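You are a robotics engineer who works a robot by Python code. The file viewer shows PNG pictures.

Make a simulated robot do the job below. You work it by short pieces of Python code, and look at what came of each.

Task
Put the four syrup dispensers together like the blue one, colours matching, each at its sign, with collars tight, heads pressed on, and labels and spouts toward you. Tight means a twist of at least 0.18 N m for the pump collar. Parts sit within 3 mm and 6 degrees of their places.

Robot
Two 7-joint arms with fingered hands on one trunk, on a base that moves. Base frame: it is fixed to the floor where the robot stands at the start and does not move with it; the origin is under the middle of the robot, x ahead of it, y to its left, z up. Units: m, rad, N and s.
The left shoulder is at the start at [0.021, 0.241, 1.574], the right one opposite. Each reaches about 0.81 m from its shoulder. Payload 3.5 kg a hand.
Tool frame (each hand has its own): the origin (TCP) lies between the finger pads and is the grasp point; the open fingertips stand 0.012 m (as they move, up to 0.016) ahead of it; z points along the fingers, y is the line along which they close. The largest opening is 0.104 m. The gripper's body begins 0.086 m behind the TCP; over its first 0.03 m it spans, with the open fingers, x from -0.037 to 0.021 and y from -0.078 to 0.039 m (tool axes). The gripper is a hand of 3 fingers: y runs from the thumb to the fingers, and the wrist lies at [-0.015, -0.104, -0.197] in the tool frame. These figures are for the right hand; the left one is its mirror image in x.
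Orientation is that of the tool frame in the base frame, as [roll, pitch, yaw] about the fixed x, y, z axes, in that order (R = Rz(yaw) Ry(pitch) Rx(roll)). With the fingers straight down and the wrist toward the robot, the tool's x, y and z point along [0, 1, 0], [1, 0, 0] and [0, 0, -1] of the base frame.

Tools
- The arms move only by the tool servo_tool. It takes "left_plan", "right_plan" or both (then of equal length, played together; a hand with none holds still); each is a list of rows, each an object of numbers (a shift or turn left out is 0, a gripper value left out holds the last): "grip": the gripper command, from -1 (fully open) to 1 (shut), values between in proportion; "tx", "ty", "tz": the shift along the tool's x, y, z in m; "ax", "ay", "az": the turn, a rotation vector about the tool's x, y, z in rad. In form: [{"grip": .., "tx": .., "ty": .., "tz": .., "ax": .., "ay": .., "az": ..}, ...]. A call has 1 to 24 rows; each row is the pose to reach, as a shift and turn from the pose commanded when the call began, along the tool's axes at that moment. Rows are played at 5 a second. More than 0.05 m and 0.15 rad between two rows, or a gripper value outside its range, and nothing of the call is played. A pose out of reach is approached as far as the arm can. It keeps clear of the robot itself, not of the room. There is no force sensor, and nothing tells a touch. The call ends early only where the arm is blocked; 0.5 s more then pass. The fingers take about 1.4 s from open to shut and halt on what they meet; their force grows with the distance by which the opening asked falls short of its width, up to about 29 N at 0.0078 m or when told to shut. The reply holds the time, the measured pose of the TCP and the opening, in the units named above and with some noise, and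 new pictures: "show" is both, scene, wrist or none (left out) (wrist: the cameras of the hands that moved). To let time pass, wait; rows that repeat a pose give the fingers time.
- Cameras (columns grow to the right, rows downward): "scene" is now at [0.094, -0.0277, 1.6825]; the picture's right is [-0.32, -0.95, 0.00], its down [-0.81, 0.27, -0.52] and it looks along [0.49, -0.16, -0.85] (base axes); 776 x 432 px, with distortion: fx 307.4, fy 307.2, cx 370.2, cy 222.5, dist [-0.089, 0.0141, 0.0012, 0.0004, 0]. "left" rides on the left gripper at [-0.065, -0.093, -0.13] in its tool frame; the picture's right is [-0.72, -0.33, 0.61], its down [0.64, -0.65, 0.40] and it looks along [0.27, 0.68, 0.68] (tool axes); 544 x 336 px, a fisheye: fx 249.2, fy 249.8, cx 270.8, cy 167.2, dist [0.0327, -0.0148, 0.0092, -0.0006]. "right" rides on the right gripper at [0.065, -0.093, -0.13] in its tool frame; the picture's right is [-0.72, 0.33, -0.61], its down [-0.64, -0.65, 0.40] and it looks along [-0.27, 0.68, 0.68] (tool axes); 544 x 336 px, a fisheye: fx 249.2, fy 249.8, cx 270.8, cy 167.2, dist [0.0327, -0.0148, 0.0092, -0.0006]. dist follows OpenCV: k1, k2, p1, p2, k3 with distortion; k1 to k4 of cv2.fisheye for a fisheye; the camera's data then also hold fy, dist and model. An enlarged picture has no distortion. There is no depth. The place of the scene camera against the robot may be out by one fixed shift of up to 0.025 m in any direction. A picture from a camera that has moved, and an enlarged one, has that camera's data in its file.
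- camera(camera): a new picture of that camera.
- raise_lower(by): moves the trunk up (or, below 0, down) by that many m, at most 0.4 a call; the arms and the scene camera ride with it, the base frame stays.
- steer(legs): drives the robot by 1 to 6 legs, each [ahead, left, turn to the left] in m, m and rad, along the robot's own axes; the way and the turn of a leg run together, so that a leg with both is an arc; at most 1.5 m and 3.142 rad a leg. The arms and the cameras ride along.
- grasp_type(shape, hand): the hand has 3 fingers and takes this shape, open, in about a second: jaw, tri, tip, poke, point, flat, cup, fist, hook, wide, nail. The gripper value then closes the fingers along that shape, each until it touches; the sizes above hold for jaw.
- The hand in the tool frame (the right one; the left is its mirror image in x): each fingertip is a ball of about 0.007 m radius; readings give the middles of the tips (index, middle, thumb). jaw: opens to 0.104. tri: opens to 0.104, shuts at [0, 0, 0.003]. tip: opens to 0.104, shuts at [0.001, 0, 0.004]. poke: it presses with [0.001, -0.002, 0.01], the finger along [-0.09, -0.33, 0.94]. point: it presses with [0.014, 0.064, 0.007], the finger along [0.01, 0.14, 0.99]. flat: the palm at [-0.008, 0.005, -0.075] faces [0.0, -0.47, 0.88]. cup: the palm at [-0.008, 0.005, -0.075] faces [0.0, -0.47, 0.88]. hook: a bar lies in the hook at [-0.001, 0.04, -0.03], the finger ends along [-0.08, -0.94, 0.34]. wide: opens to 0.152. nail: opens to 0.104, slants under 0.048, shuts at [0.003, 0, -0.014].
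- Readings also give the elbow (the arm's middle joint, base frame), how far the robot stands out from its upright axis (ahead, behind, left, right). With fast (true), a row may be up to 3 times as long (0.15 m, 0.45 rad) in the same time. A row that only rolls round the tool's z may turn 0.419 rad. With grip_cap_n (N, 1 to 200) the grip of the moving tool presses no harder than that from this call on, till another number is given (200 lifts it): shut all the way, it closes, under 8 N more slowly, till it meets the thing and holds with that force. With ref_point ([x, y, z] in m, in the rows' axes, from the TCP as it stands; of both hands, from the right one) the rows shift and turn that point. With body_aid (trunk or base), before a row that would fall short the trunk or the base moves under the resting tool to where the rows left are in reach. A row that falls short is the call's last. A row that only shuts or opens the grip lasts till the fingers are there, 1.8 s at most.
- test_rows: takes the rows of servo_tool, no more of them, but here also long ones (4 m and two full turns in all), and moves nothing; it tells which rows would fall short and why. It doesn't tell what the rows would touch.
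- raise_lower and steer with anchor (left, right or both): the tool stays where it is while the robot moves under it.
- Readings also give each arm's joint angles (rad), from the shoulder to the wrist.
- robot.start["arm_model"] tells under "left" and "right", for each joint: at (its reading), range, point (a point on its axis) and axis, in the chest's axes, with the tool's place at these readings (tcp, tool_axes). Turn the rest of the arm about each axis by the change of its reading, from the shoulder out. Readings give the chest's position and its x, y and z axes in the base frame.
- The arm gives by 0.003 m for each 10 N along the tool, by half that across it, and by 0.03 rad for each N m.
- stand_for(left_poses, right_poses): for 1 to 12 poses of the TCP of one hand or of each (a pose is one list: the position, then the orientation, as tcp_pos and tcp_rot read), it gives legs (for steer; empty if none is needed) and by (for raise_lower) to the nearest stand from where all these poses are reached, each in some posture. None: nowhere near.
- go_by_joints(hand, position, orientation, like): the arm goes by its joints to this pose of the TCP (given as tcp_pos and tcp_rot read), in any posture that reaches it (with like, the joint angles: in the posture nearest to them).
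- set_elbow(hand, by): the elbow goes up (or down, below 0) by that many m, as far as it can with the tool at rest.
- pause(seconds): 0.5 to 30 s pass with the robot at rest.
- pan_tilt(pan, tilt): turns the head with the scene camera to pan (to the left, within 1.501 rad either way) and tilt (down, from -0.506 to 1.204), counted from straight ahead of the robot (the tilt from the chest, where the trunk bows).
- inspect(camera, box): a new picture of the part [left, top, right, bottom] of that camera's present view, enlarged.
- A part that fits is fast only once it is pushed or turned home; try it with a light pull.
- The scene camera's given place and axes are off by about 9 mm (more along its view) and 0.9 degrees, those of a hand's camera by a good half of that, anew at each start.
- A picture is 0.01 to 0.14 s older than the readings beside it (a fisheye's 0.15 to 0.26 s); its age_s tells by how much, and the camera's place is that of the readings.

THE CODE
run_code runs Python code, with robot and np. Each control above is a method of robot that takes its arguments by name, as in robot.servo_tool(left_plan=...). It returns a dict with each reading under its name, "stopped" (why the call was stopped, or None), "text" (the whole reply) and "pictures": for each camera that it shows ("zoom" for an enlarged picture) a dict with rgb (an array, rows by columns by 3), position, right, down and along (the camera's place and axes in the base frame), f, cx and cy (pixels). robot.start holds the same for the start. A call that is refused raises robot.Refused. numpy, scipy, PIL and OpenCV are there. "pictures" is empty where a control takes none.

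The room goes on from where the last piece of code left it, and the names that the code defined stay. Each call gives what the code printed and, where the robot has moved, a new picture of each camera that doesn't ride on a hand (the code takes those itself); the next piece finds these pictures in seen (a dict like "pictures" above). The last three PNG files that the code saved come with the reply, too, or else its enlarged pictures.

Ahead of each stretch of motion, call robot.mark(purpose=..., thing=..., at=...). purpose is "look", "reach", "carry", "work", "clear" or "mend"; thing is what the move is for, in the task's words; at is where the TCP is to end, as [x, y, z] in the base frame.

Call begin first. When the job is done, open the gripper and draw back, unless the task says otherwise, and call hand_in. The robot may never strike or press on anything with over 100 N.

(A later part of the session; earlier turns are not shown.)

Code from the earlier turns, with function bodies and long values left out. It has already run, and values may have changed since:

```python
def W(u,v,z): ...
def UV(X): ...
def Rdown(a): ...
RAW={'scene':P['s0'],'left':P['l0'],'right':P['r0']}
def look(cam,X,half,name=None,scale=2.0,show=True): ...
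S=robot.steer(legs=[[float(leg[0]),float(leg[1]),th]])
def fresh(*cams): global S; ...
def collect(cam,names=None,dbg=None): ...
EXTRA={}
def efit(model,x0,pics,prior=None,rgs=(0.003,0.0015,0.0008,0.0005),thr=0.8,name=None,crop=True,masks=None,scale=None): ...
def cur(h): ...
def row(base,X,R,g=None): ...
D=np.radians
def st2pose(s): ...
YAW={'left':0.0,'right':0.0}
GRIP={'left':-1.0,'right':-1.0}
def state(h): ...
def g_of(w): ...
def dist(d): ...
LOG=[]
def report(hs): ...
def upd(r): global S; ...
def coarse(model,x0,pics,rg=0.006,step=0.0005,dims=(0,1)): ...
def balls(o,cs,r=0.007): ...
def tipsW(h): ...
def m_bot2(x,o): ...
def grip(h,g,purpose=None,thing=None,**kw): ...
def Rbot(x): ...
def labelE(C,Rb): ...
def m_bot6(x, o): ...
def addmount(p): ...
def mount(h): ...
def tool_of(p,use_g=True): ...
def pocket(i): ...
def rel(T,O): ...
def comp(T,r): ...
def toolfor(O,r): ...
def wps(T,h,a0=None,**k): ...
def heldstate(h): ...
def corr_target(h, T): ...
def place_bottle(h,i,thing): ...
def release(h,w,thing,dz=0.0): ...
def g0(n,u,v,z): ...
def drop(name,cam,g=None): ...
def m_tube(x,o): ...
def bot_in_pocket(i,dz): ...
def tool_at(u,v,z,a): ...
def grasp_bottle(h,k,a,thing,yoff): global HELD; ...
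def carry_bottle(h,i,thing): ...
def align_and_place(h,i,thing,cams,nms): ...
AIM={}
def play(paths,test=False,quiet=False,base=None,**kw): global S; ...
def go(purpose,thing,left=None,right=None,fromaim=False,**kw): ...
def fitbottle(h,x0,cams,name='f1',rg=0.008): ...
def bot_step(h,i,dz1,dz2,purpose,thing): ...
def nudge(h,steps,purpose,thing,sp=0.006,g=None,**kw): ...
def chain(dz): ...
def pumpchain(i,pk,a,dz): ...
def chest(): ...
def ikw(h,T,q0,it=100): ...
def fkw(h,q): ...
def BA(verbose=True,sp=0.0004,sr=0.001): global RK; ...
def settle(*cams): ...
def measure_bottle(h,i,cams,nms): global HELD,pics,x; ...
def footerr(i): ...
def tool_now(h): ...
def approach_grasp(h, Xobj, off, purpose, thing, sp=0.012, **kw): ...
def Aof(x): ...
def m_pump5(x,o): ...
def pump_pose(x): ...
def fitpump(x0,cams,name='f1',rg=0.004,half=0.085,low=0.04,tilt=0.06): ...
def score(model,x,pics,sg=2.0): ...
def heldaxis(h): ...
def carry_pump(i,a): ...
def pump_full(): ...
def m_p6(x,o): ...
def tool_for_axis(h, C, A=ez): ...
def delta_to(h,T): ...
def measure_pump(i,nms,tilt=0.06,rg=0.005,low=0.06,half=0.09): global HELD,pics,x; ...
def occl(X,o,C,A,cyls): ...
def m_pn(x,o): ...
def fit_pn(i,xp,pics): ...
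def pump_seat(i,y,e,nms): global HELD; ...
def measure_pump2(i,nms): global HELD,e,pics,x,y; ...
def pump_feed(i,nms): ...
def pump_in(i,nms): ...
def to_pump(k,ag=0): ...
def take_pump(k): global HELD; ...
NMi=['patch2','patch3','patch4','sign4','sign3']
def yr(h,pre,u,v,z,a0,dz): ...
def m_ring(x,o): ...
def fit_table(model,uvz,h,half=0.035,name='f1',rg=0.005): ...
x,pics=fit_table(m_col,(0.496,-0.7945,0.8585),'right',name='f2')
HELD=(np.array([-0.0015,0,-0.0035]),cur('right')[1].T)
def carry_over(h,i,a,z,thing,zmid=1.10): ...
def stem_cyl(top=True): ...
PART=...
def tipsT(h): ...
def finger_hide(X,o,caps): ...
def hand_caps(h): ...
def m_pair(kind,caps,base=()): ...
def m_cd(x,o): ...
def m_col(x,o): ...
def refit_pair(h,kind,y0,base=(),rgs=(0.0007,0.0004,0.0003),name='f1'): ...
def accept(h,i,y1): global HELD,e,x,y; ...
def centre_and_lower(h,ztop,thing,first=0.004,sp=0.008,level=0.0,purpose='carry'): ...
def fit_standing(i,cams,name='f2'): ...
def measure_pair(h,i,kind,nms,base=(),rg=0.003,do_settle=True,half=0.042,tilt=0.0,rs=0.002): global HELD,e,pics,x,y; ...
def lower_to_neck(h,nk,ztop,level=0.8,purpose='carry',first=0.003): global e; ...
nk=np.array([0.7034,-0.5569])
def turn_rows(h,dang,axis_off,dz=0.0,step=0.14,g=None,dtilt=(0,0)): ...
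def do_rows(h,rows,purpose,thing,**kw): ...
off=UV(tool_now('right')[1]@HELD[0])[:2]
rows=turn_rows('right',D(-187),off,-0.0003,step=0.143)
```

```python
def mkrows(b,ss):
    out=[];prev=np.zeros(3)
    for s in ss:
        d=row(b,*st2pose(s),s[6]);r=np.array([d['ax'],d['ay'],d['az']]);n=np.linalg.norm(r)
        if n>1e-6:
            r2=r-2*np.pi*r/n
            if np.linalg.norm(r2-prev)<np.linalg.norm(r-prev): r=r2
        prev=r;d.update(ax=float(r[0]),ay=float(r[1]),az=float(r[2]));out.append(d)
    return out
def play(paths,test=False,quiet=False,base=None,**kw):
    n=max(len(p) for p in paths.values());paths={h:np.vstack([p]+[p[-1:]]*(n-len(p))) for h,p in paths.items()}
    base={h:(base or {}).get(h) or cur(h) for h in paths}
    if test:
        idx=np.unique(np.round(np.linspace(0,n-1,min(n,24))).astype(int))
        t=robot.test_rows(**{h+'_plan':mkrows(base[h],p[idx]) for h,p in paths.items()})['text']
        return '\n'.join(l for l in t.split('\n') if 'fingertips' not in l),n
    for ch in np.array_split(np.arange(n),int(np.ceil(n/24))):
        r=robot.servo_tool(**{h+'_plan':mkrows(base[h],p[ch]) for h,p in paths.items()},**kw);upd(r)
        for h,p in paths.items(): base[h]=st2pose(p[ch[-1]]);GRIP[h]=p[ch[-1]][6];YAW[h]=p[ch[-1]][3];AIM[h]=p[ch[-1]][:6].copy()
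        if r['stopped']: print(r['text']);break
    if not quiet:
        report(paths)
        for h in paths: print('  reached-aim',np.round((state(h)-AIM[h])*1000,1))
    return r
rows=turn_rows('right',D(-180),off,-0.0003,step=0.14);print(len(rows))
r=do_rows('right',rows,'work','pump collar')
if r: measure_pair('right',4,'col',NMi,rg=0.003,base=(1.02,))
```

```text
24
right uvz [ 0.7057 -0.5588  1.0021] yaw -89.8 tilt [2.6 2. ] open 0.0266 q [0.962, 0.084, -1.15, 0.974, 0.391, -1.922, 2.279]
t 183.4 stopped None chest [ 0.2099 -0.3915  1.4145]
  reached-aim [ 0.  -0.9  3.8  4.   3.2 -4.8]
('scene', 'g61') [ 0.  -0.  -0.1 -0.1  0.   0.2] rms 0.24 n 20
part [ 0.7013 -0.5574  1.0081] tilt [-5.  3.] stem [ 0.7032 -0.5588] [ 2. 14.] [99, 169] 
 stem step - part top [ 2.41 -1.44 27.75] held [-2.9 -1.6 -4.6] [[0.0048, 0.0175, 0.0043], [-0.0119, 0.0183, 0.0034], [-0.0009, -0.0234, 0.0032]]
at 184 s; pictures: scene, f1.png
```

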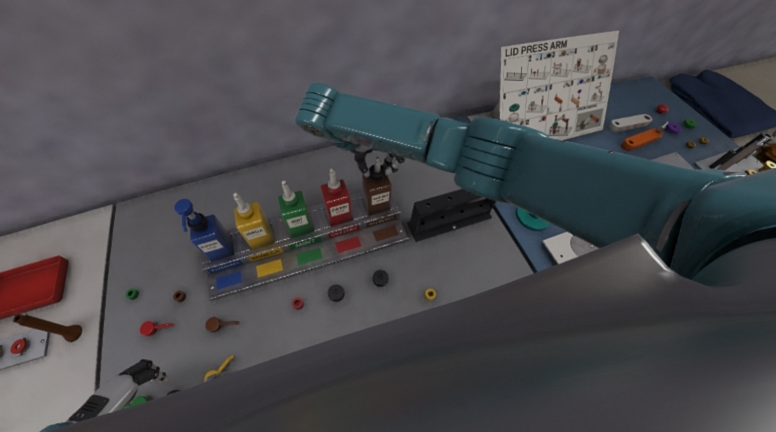

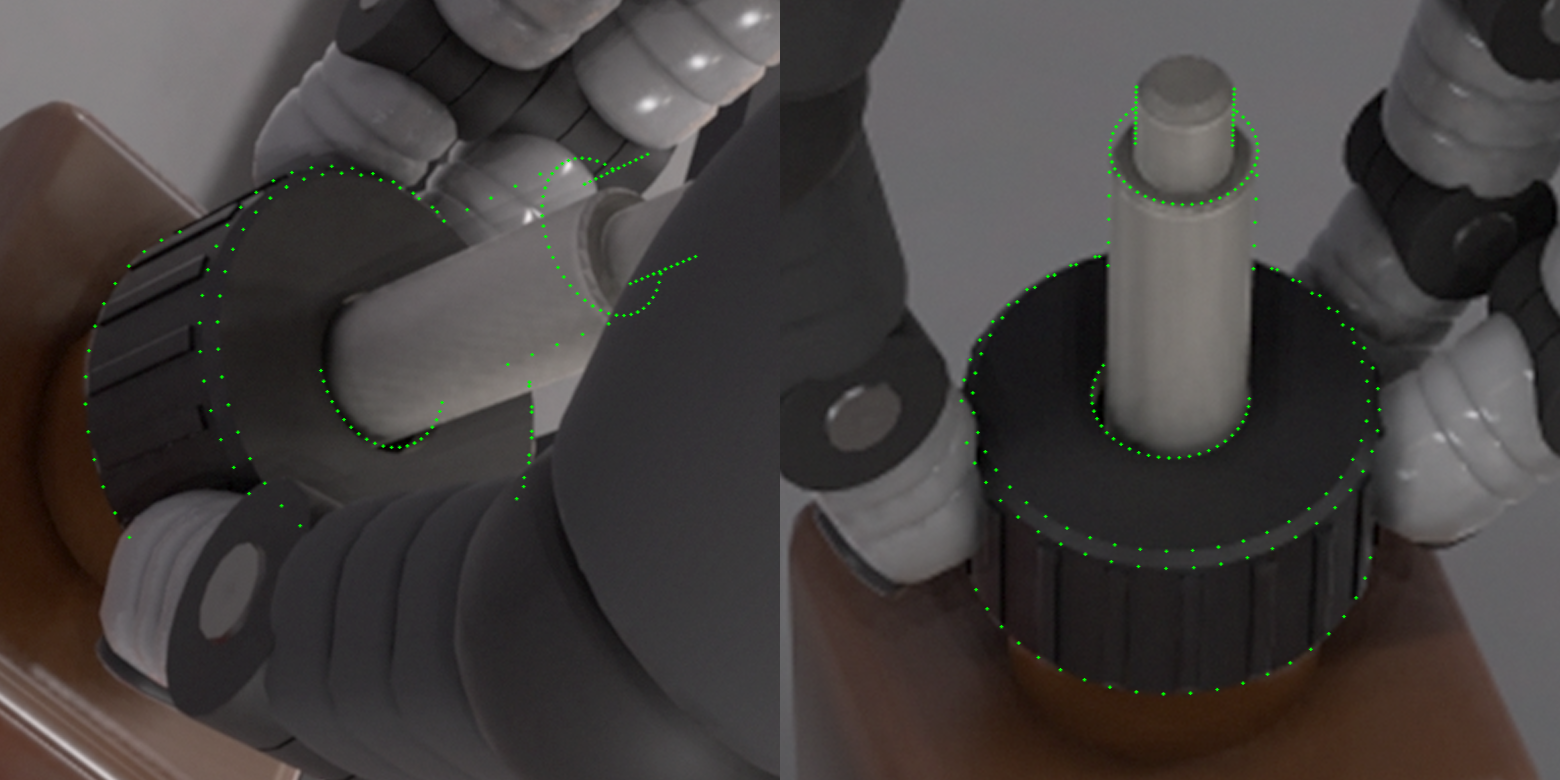

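```python
import inspect as _I
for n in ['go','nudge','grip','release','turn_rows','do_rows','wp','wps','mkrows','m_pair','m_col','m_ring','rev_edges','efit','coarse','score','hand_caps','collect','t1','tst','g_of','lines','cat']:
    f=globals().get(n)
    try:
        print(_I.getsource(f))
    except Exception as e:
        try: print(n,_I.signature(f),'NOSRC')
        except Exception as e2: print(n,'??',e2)
print(PART)
```

```text
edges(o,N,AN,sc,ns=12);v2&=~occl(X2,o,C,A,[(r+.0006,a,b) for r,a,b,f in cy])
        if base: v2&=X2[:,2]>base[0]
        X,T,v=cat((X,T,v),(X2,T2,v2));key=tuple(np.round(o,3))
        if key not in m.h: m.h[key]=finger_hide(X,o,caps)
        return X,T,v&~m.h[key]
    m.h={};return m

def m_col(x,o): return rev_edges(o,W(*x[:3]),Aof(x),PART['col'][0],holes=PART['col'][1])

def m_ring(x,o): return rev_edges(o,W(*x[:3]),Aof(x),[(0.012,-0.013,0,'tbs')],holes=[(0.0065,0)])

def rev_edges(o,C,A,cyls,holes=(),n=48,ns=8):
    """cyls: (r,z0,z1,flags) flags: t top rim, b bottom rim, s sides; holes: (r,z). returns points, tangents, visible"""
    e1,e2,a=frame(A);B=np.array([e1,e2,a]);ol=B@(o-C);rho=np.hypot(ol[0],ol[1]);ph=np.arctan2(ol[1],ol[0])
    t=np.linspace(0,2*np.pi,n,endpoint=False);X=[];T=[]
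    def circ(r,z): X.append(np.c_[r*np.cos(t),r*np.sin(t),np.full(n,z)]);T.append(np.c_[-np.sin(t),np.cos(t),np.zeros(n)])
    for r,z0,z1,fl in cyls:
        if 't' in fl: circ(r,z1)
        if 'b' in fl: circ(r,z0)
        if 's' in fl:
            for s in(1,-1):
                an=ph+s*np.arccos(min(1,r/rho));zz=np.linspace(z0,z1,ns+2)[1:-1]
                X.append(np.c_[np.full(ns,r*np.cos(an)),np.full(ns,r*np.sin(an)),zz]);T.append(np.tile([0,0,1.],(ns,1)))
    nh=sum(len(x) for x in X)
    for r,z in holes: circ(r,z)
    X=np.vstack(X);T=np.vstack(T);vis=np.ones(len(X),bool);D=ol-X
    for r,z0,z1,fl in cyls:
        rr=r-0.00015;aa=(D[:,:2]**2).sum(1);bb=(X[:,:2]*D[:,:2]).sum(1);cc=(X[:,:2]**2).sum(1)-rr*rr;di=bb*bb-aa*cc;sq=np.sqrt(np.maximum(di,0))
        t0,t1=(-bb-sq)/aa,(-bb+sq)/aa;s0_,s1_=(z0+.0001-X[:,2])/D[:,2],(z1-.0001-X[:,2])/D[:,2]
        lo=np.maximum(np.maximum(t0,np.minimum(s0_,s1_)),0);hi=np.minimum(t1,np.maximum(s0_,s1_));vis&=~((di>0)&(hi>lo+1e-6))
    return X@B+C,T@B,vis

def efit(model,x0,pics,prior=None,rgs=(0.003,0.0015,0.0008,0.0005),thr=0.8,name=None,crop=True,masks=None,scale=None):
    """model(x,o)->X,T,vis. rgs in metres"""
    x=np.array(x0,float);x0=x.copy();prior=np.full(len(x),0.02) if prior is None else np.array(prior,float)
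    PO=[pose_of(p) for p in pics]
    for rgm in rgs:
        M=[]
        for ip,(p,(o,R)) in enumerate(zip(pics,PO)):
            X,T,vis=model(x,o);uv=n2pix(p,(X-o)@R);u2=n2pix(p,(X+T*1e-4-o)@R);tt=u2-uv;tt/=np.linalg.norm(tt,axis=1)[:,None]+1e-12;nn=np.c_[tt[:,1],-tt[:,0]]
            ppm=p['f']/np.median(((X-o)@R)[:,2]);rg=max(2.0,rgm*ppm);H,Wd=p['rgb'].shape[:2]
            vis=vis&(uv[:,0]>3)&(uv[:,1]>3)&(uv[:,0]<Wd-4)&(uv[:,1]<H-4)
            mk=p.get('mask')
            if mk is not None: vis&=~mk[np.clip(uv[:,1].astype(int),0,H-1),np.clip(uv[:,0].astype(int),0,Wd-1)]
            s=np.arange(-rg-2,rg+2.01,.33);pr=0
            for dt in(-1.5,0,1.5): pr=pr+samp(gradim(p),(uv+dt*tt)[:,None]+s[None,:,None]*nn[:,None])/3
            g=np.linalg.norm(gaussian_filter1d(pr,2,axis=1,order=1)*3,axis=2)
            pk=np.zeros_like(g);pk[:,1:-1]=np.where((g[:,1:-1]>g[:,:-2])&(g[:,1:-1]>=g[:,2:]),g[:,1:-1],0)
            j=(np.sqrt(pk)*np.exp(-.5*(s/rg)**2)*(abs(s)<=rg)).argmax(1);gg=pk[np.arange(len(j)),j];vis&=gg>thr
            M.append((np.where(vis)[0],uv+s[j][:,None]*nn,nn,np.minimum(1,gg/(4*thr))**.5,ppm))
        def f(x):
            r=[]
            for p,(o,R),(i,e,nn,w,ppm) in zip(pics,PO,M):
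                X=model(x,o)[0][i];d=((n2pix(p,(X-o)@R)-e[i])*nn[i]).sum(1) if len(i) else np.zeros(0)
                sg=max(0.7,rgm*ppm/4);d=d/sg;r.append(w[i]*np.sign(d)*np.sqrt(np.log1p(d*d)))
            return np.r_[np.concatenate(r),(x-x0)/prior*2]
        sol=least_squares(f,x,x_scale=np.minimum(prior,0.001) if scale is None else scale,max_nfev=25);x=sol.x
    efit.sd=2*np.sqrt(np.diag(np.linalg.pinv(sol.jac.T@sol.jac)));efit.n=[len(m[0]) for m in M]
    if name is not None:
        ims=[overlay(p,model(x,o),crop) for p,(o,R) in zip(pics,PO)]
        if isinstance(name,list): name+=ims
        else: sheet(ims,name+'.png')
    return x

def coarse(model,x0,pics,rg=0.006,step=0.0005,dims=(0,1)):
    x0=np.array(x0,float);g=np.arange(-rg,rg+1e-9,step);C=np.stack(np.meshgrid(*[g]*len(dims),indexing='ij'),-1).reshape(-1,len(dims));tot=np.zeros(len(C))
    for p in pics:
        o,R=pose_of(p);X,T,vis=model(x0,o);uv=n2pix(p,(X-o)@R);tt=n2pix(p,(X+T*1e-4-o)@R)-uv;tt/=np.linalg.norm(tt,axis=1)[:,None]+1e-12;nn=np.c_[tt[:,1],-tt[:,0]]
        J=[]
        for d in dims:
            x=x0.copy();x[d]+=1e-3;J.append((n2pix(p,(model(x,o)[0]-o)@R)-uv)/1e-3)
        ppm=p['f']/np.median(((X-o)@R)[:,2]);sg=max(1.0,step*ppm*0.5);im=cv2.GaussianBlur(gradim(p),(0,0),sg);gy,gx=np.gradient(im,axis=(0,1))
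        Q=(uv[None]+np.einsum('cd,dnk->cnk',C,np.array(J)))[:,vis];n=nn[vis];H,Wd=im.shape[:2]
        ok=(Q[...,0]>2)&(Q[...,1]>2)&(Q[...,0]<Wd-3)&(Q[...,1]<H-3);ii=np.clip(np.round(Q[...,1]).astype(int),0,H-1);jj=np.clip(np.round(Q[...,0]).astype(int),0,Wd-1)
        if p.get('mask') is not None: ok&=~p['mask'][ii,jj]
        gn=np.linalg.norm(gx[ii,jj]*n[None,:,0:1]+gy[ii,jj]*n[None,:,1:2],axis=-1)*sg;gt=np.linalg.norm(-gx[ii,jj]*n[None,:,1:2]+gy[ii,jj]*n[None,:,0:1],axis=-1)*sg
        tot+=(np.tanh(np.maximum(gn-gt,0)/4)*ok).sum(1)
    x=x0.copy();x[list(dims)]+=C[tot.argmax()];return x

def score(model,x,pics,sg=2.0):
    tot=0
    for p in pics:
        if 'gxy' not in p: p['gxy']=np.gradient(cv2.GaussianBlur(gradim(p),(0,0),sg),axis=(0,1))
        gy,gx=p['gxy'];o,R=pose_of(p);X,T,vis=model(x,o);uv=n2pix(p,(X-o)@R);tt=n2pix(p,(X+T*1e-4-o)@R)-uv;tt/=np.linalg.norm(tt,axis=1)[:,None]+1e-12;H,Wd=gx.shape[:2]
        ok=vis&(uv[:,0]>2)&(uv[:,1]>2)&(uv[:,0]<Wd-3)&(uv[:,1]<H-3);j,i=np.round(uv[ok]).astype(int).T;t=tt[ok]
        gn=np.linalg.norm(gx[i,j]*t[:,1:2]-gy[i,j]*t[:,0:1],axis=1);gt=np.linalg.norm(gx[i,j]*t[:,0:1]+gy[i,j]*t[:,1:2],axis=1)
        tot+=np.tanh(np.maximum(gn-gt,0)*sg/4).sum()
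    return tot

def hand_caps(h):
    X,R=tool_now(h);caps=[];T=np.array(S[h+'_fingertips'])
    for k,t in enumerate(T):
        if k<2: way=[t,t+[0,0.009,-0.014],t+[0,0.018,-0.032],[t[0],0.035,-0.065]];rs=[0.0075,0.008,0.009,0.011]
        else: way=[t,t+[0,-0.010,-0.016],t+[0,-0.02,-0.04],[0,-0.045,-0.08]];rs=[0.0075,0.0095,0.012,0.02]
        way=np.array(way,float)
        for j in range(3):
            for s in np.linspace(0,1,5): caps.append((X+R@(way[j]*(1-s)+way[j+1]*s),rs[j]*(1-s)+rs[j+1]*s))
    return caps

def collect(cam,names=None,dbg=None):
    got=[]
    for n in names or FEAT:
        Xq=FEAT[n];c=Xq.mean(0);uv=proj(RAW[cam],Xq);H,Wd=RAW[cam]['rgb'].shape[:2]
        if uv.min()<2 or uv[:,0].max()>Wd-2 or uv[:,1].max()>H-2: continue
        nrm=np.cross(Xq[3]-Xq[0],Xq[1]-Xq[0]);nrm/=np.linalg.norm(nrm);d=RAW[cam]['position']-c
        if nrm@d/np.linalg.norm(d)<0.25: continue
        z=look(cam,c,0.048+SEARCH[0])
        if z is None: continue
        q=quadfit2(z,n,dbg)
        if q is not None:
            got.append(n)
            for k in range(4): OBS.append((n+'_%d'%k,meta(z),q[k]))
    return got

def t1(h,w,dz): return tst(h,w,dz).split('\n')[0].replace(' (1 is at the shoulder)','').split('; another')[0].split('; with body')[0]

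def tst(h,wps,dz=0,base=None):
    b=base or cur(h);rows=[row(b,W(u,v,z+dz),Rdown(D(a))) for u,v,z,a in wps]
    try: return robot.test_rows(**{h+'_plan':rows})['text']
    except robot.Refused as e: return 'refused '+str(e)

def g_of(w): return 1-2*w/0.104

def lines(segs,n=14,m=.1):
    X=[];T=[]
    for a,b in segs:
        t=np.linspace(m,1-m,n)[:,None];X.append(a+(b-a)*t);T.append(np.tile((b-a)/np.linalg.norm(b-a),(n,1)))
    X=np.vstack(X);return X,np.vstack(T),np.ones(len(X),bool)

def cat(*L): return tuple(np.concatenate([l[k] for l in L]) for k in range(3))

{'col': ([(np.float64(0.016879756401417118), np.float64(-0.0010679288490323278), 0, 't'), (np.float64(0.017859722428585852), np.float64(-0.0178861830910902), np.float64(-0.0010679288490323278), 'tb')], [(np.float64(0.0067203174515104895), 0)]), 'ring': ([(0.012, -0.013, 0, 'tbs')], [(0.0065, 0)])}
at 184 s; pictures: none, as the robot has not moved
```

```python
fresh('scene','right','left')
report(['right','left'])
print(S['right_fingertips'])
from PIL import Image
Image.fromarray(RAW['scene']['rgb']).resize((1552,864)).save('a.png')
z1=look('scene',W(0.7035,-0.557,1.0),0.06,'b',1.5)
z2=look('right',W(0.7035,-0.557,1.0),0.06,'c',1.5)
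```

```text
right uvz [ 0.7057 -0.5588  1.0022] yaw -89.9 tilt [0.6 2. ] open 0.0266 q [0.962, 0.084, -1.15, 0.972, 0.391, -1.922, 2.281]
left uvz [ 0.4022 -0.0296  0.9285] yaw -24.5 tilt [-6.9 -3. ] open 0.0625 q [0.37, 1.511, -1.658, 2.054, -0.908, -0.429, 2.007]
t 183.9 stopped None chest [ 0.2099 -0.3916  1.4145]
[[0.0048, 0.0175, 0.0043], [-0.0119, 0.0183, 0.0034], [-0.0009, -0.0234, 0.0032]]
at 184 s; pictures: a.png, b.png, c.png
```

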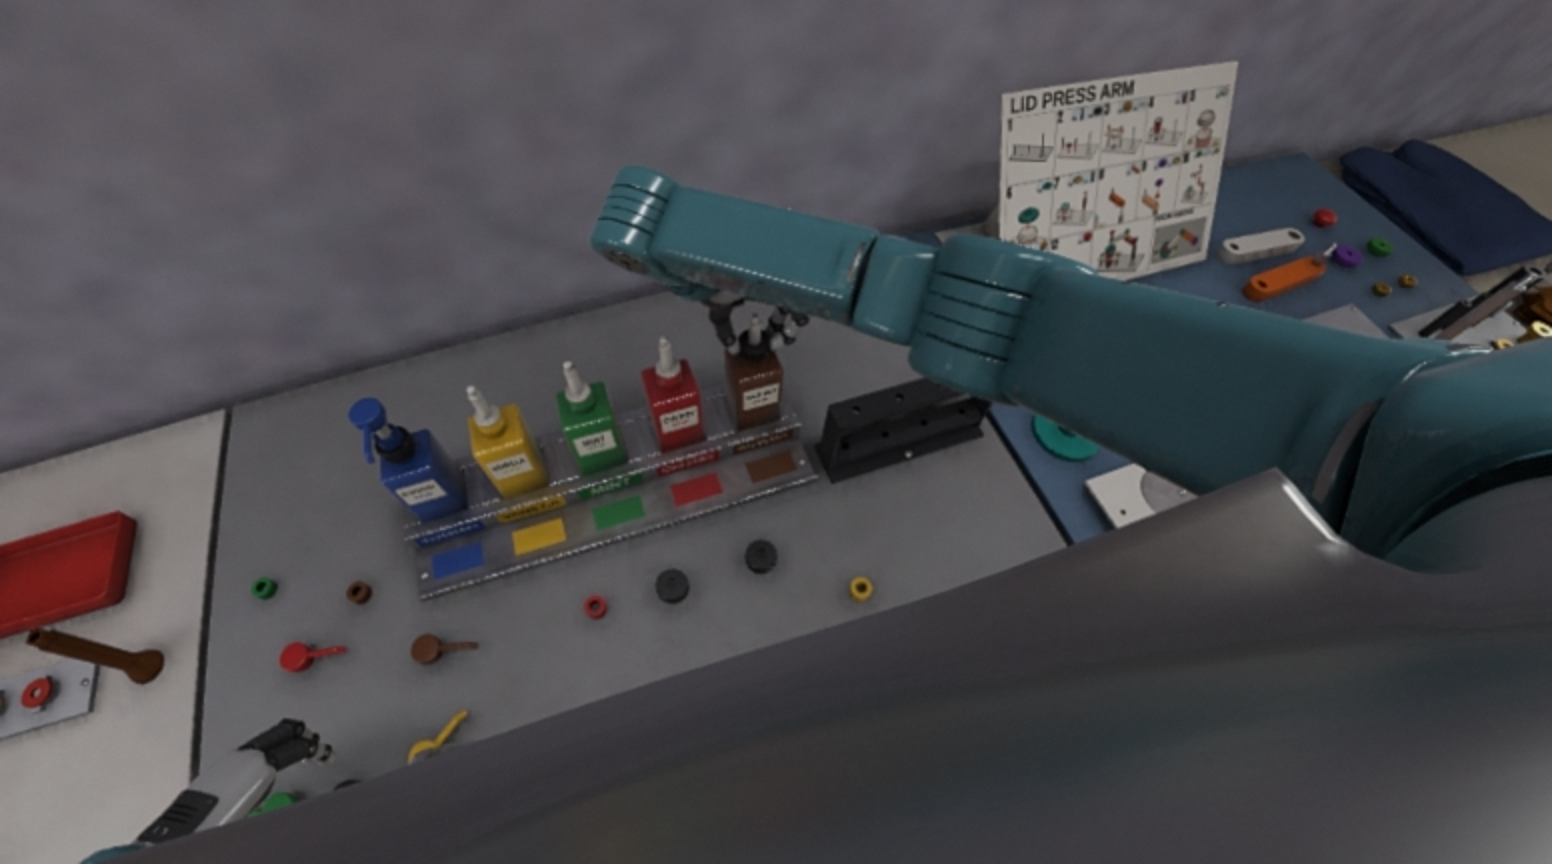

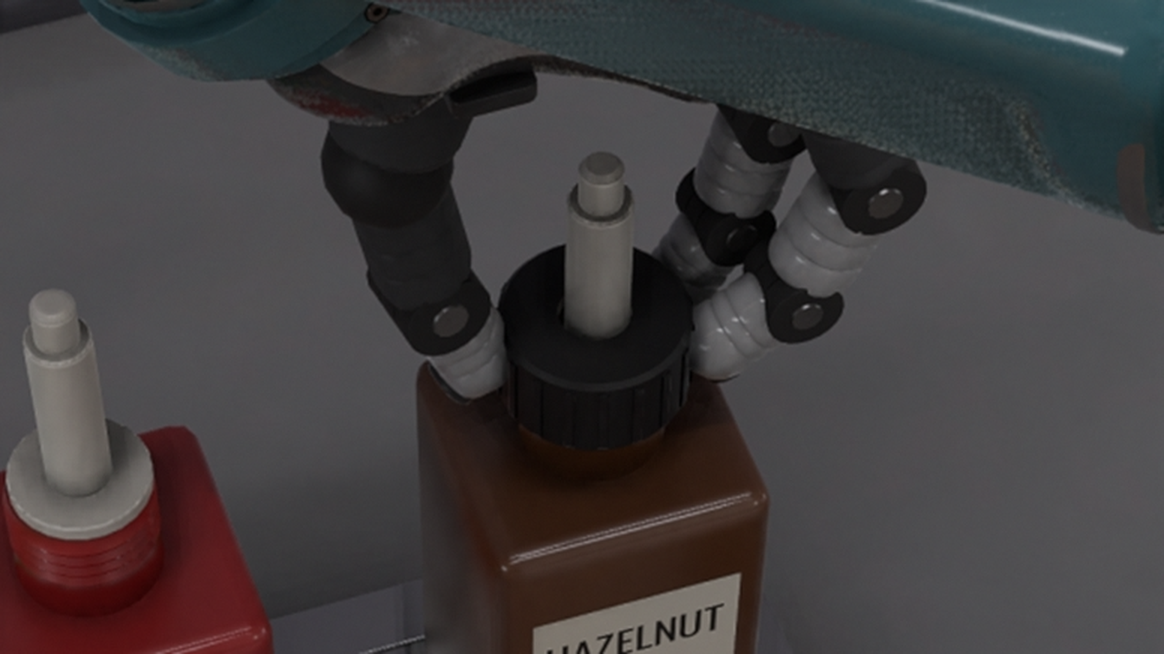

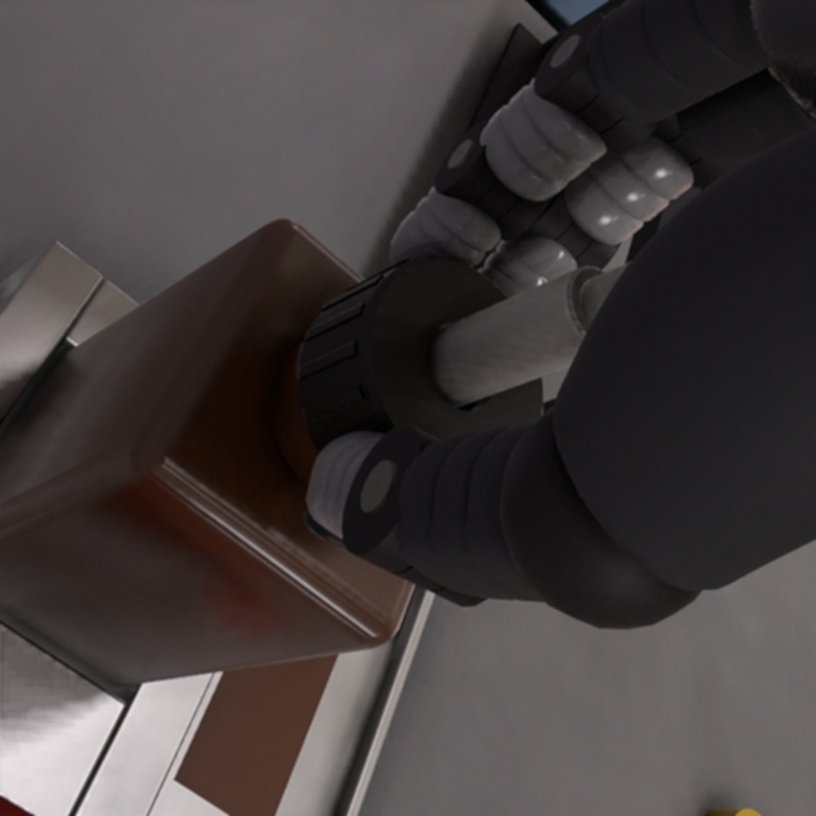

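```python
OFFC={'right':np.array([-0.0026,-0.0012,-0.0044]),'left':np.array([0.0026,-0.0012,-0.0044])}
def around(h,C,a0,a1,z0,z1,g,off=None,step=0.14,t0=(0,0)):
    # rows that turn the hand from yaw a0 to a1 (rad) about the upright axis through C
    off=OFFC[h] if off is None else off
    n=int(np.ceil(abs(a1-a0)/step))+1;w=np.ones(n);w[0]=w[-1]=0.5;f=np.cumsum(w)/w.sum();out=[]
    for t in f:
        a=a0+(a1-a0)*t;d=UV(Rdown(a)@off)
        out.append(np.r_[C[0]-d[0],C[1]-d[1],z0+(z1-z0)*t,a,np.array(t0)*(1-t),g])
    return np.array(out)
def back_roll(h,C,a1,ztop,w=0.052,thing='pump collar'):
    s=state(h);g=g_of(w)
    # ease the preload, then open
    robot.mark(purpose='work',thing=thing,at=list(map(float,W(C[0],C[1],ztop-0.0044))))
    b=cur(h);upd(robot.servo_tool(**{h+'_plan':[dict(grip=float(g))]})) if False else None
    return s
C4=np.array([0.7033,-0.5580])
s=state('right');print(s,AIM['right'])
R_=around('right',C4,s[3],D(105),s[2],1.0022,g_of(0.052))
print(R_[[0,-1]],len(R_))
print(play({'right':R_},test=True))
```

```text
[ 0.7057 -0.5588  1.0022 -1.5688  0.0006  0.002 ] [ 0.7057 -0.5579  0.9983 -1.5708 -0.0006  0.0068]
[[ 0.706  -0.559   1.0022 -1.5008  0.      0.      0.    ]
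 [ 0.7005 -0.5575  1.0022  1.8326  0.      0.      0.    ]] 26
('every row is in reach', 26)
at 184 s; pictures: scene
```

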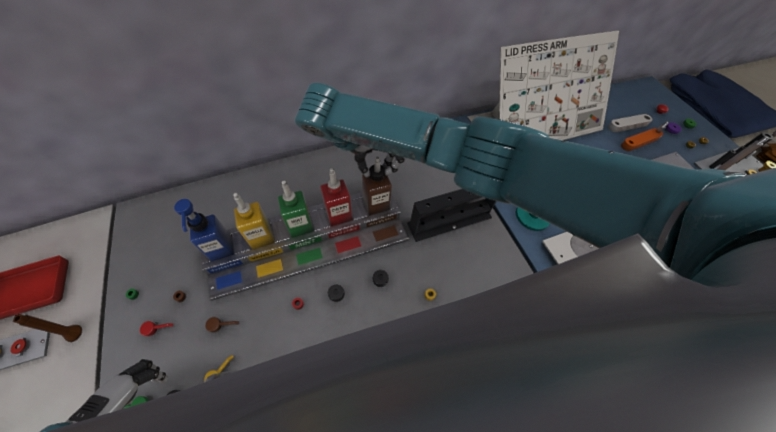

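```python
def back_roll(h,C,a1,ztcp,w=0.052,thing='pump collar',purpose='reach',step=0.14):
    s=state(h);g=g_of(w);A=AIM[h].copy();A[2]=s[2]
    R_=np.vstack([np.r_[A,GRIP[h]],np.r_[A,g],around(h,C,A[3],D(a1),s[2],ztcp,g,t0=A[4:6],step=step)])
    return do_rows(h,R_,purpose,thing)
back_roll('right',C4,105,1.0022)
def meas_col(h,i,nms,z0,name='f1',cams=None,pr=.002):
    global pics
    cams=cams or (h,'scene')
    settle(*set(('scene',h)))
    for c in('scene',h): collect(c,nms)
    BA(0);N=UV(EXTRA['neck%d'%i]);pics=[look(c,W(N[0],N[1],1.015),0.042) for c in cams];pics=[p for p in pics if p is not None]
    caps=hand_caps(h);m=m_pair('col',caps,(1.0,))
    y=np.r_[N[0],N[1],z0,0,0,N[0],N[1],0,0]
    y=coarse(m,y,pics,0.002,0.0005,(0,1,2));y=coarse(m,y,pics,0.0015,0.0005,(5,6))
    y=efit(m,y,pics,prior=[pr,pr,.002,.02,.02,.002,.002,.02,.02],rgs=(0.0012,0.0007,0.0004),name=name)
    print('collar',np.round(y[:3],4),'tilt',np.round(y[3:5]*1000),'stem',np.round(y[5:7],4),np.round(y[7:]*1000),efit.n);return y
yc=meas_col('right',4,NMi,1.007)
```

```text
right uvz [ 0.6998 -0.5586  1.0024] yaw 104.7 tilt [ 5.5 -2.7] open 0.0506 q [1.175, 0.428, -1.504, 0.82, 2.053, -1.211, -1.669]
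t 191.6 stopped None chest [ 0.2099 -0.391   1.4129]
  reached-aim [-0.7 -1.1  0.2 -5.2  5.5 -2.7]
('right', 'g63') [-0.8 -0.4  0.3 -0.3  1.5  0.5] rms 0.48 n 12
('scene', 'g63') [ 0.   0.  -0.  -0.1 -0.1  0.2] rms 0.21 n 20
collar [ 0.7025 -0.5576  1.0068] tilt [0. 1.] stem [ 0.7028 -0.5582] [-2. -0.] [165, 187]
at 192 s; pictures: scene, f1.png
```

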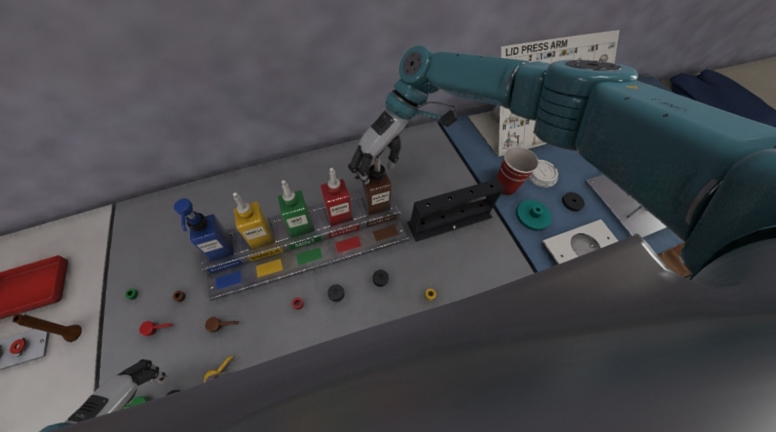

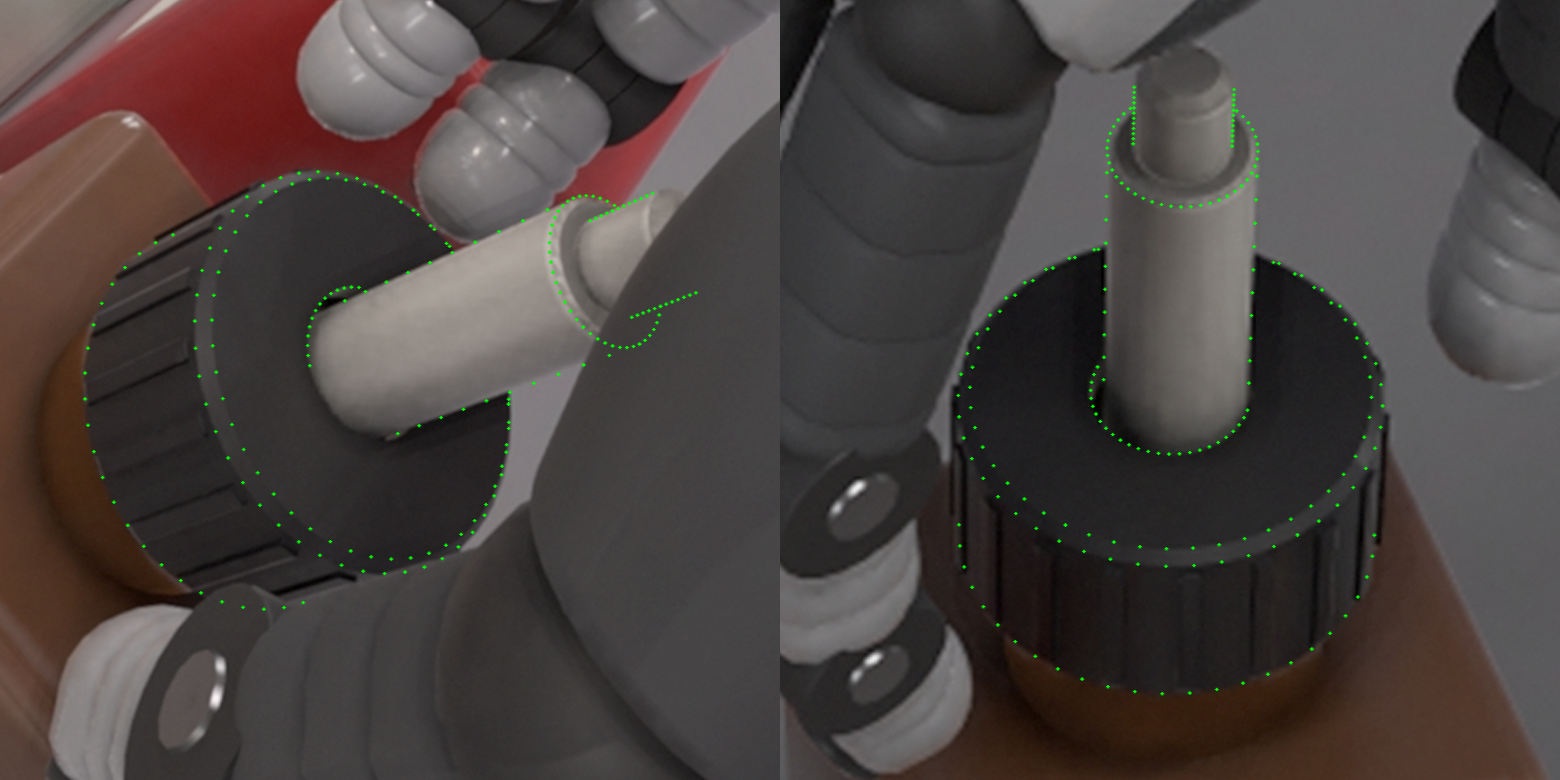

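```python
PITCH=0.0031
def stroke(h,C,a1,cap=12,pre=0.0005,thing='pump collar',step=0.14):
    robot.mark(purpose='work',thing=thing,at=list(map(float,cur(h)[0])))
    grip(h,1,grip_cap_n=cap)
    A=AIM[h].copy();da=D(a1)-A[3];off=OFFC[h].copy()
    R_=around(h,C,A[3],D(a1),A[2],A[2]+PITCH*da/(2*np.pi)-pre,1.0,off=off,step=step)
    # blend the present sideways offset into the nominal one over the stroke
    d=A[:2]-(np.array(C)-UV(Rdown(A[3])@off)[:2]);R_[:,:2]+=np.linspace(1,0,len(R_))[:,None]*d
    r=do_rows(h,R_,'work',thing);print(S[h+'_fingertips']);return r
stroke('right',(0.703,-0.558),-105)
settle('scene','right');look('scene',W(0.7035,-0.557,0.98),0.075,'b',1.3)
```

```text
right uvz [ 0.7011 -0.5571  1.0019] yaw 104.5 tilt [ 2.8 -4.4] open 0.0277 q [1.175, 0.426, -1.503, 0.813, 2.053, -1.213, -1.67]
t 193.8 stopped None chest [ 0.21   -0.391   1.4129]
[[0.0066, 0.0196, 0.0042], [-0.0121, 0.0207, 0.0042], [-0.0003, -0.022, 0.0026]]
right uvz [ 0.7066 -0.5615  1.0012] yaw -105.0 tilt [ 6.6 -0.7] open 0.0279 q [1.026, -0.005, -1.138, 0.728, 0.492, -1.916, 2.45]
t 200.2 stopped None chest [ 0.2111 -0.3906  1.4143]
  reached-aim [ 1.4 -1.6  1.3  0.8  6.6 -0.7]
[[0.0053, 0.0193, 0.0041], [-0.011, 0.0215, 0.0033], [0.0003, -0.0234, 0.0027]]
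at 201 s; pictures: scene, b.png
```

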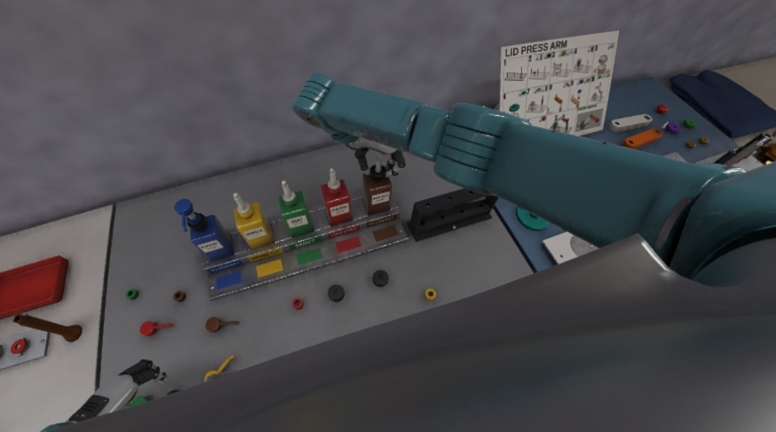

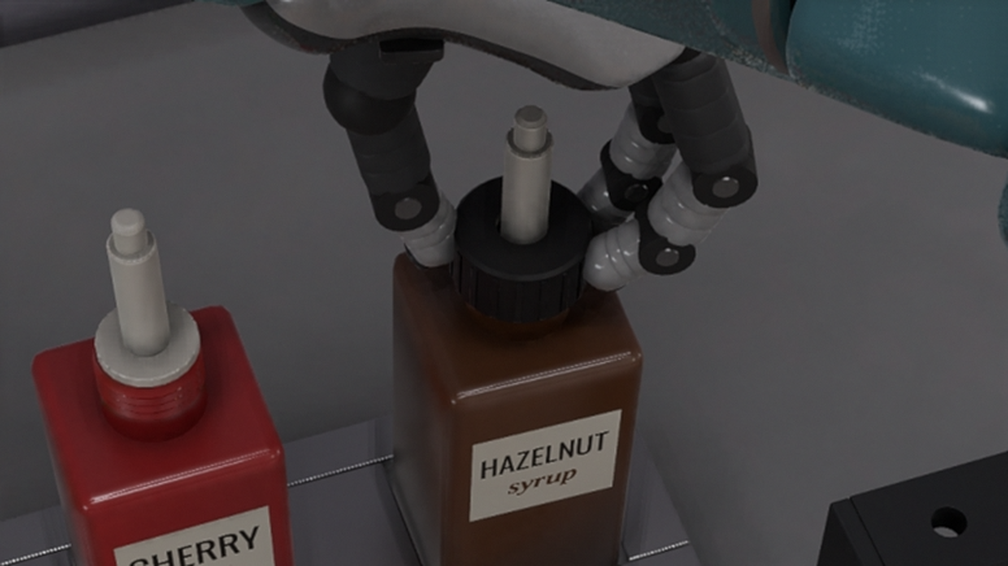

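```python
back_roll('right',(0.703,-0.5575),105,1.0002)
yc=meas_col('right',4,NMi,1.005)
```

```text
right uvz [ 0.6996 -0.558   1.0013] yaw 105.2 tilt [6.4 1.7] open 0.0524 q [1.185, 0.412, -1.546, 0.784, 2.1, -1.211, -1.698]
t 208.4 stopped None chest [ 0.2094 -0.3903  1.4136]
  reached-aim [-0.6 -1.   1.1  2.8  6.4  1.7]
('right', 'g65') [-0.6 -0.4  0.2 -0.6  1.3 -0.1] rms 0.51 n 12
('scene', 'g65') [ 0.1 -0.  -0.1 -0.1 -0.   0.2] rms 0.25 n 20
collar [ 0.7031 -0.5567  1.0053] tilt [-2. -3.] stem [ 0.7034 -0.5574] [-0. -3.] [160, 191]
at 209 s; pictures: scene, f1.png
```

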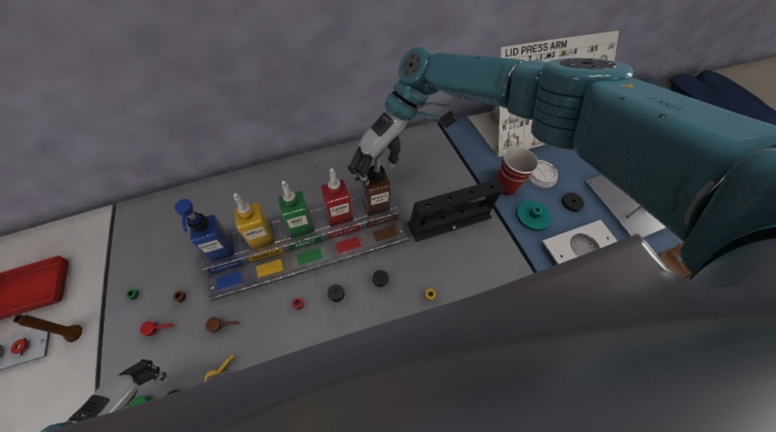

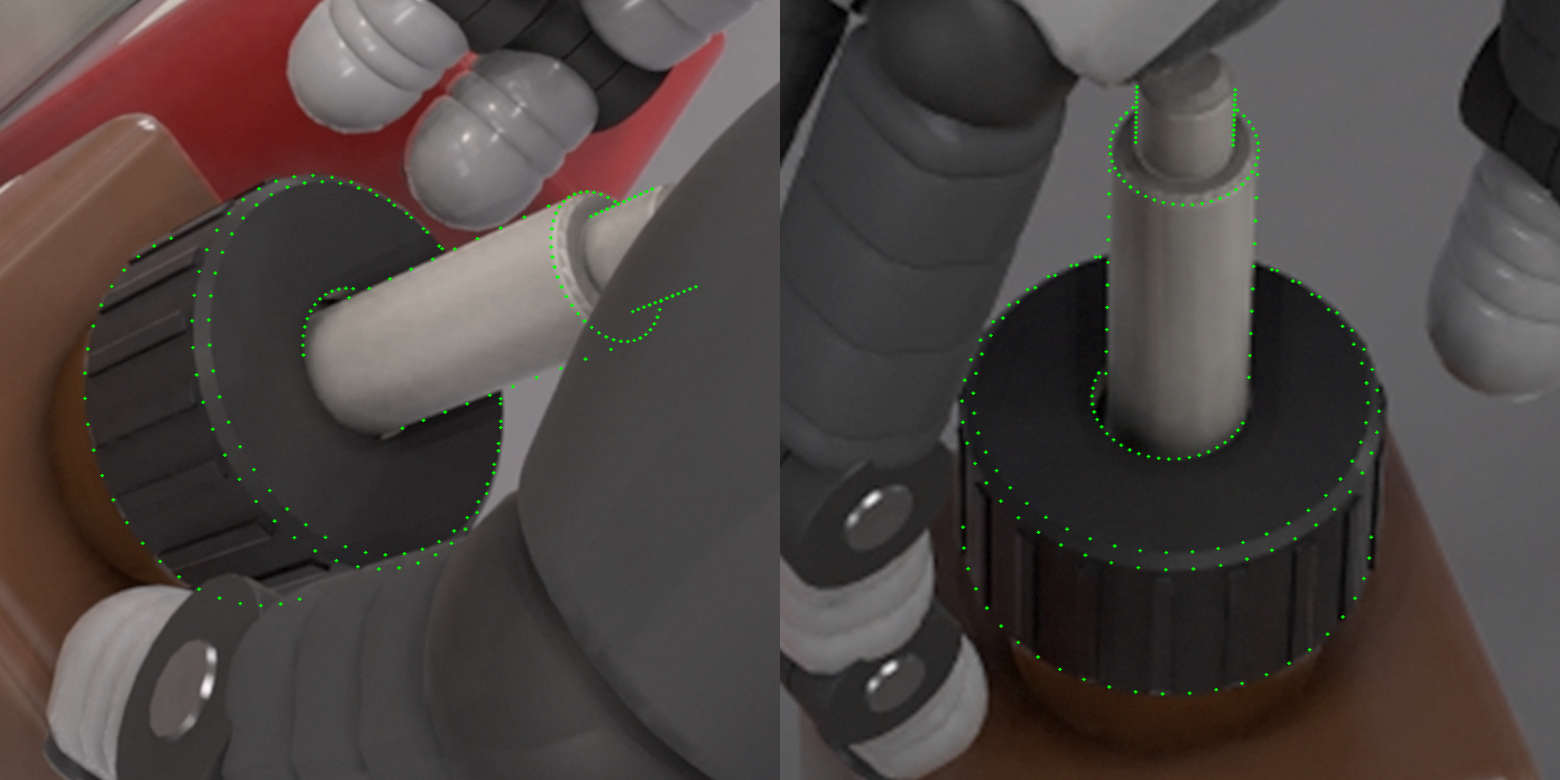

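```python
PITCH=0.003
stroke('right',(0.703,-0.5572),-105)
settle('scene');zb=look('scene',W(0.7035,-0.557,0.98),0.075,'b',1.3)
back_roll('right',(0.703,-0.557),105,0.9985)
yc=meas_col('right',4,NMi,1.0036)
```

```text
right uvz [ 0.6993 -0.5574  1.0015] yaw 105.0 tilt [5.8 3.6] open 0.0265 q [1.185, 0.412, -1.548, 0.787, 2.1, -1.21, -1.695]
t 210.4 stopped None chest [ 0.2094 -0.3902  1.4136]
[[0.0056, 0.019, 0.0054], [-0.0109, 0.0201, 0.0035], [0.0002, -0.0242, 0.0033]]
right uvz [ 0.704  -0.5598  1.0007] yaw -104.8 tilt [0.2 3.1] open 0.0253 q [1.056, 0.0, -1.234, 0.724, 0.593, -1.901, 2.485]
t 216.7 stopped None chest [ 0.2105 -0.3907  1.4136]
  reached-aim [-1.2 -0.8  2.7  3.8  0.2  3.1]
[[0.0062, 0.0176, 0.0042], [-0.0114, 0.0204, 0.0037], [0.0011, -0.0224, 0.0032]]
right uvz [ 0.7    -0.5574  0.9994] yaw 104.8 tilt [7.8 4.1] open 0.053 q [1.215, 0.414, -1.63, 0.789, 2.176, -1.182, -1.71]
t 225.0 stopped None chest [ 0.2107 -0.3908  1.4129]
  reached-aim [-0.2 -0.8  0.9 -3.2  7.8  4.1]
('right', 'g67') [0.  0.  0.4 0.9 0.3 0.7] rms 0.53 n 12
('scene', 'g67') [-0.   0.  -0.   0.   0.   0.2] rms 0.23 n 20
collar [ 0.7039 -0.5574  1.0036] tilt [-1.  0.] stem [ 0.7043 -0.558 ] [ 0. -2.] [155, 195]
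at 225 s; pictures: scene, b.png, f1.png
```

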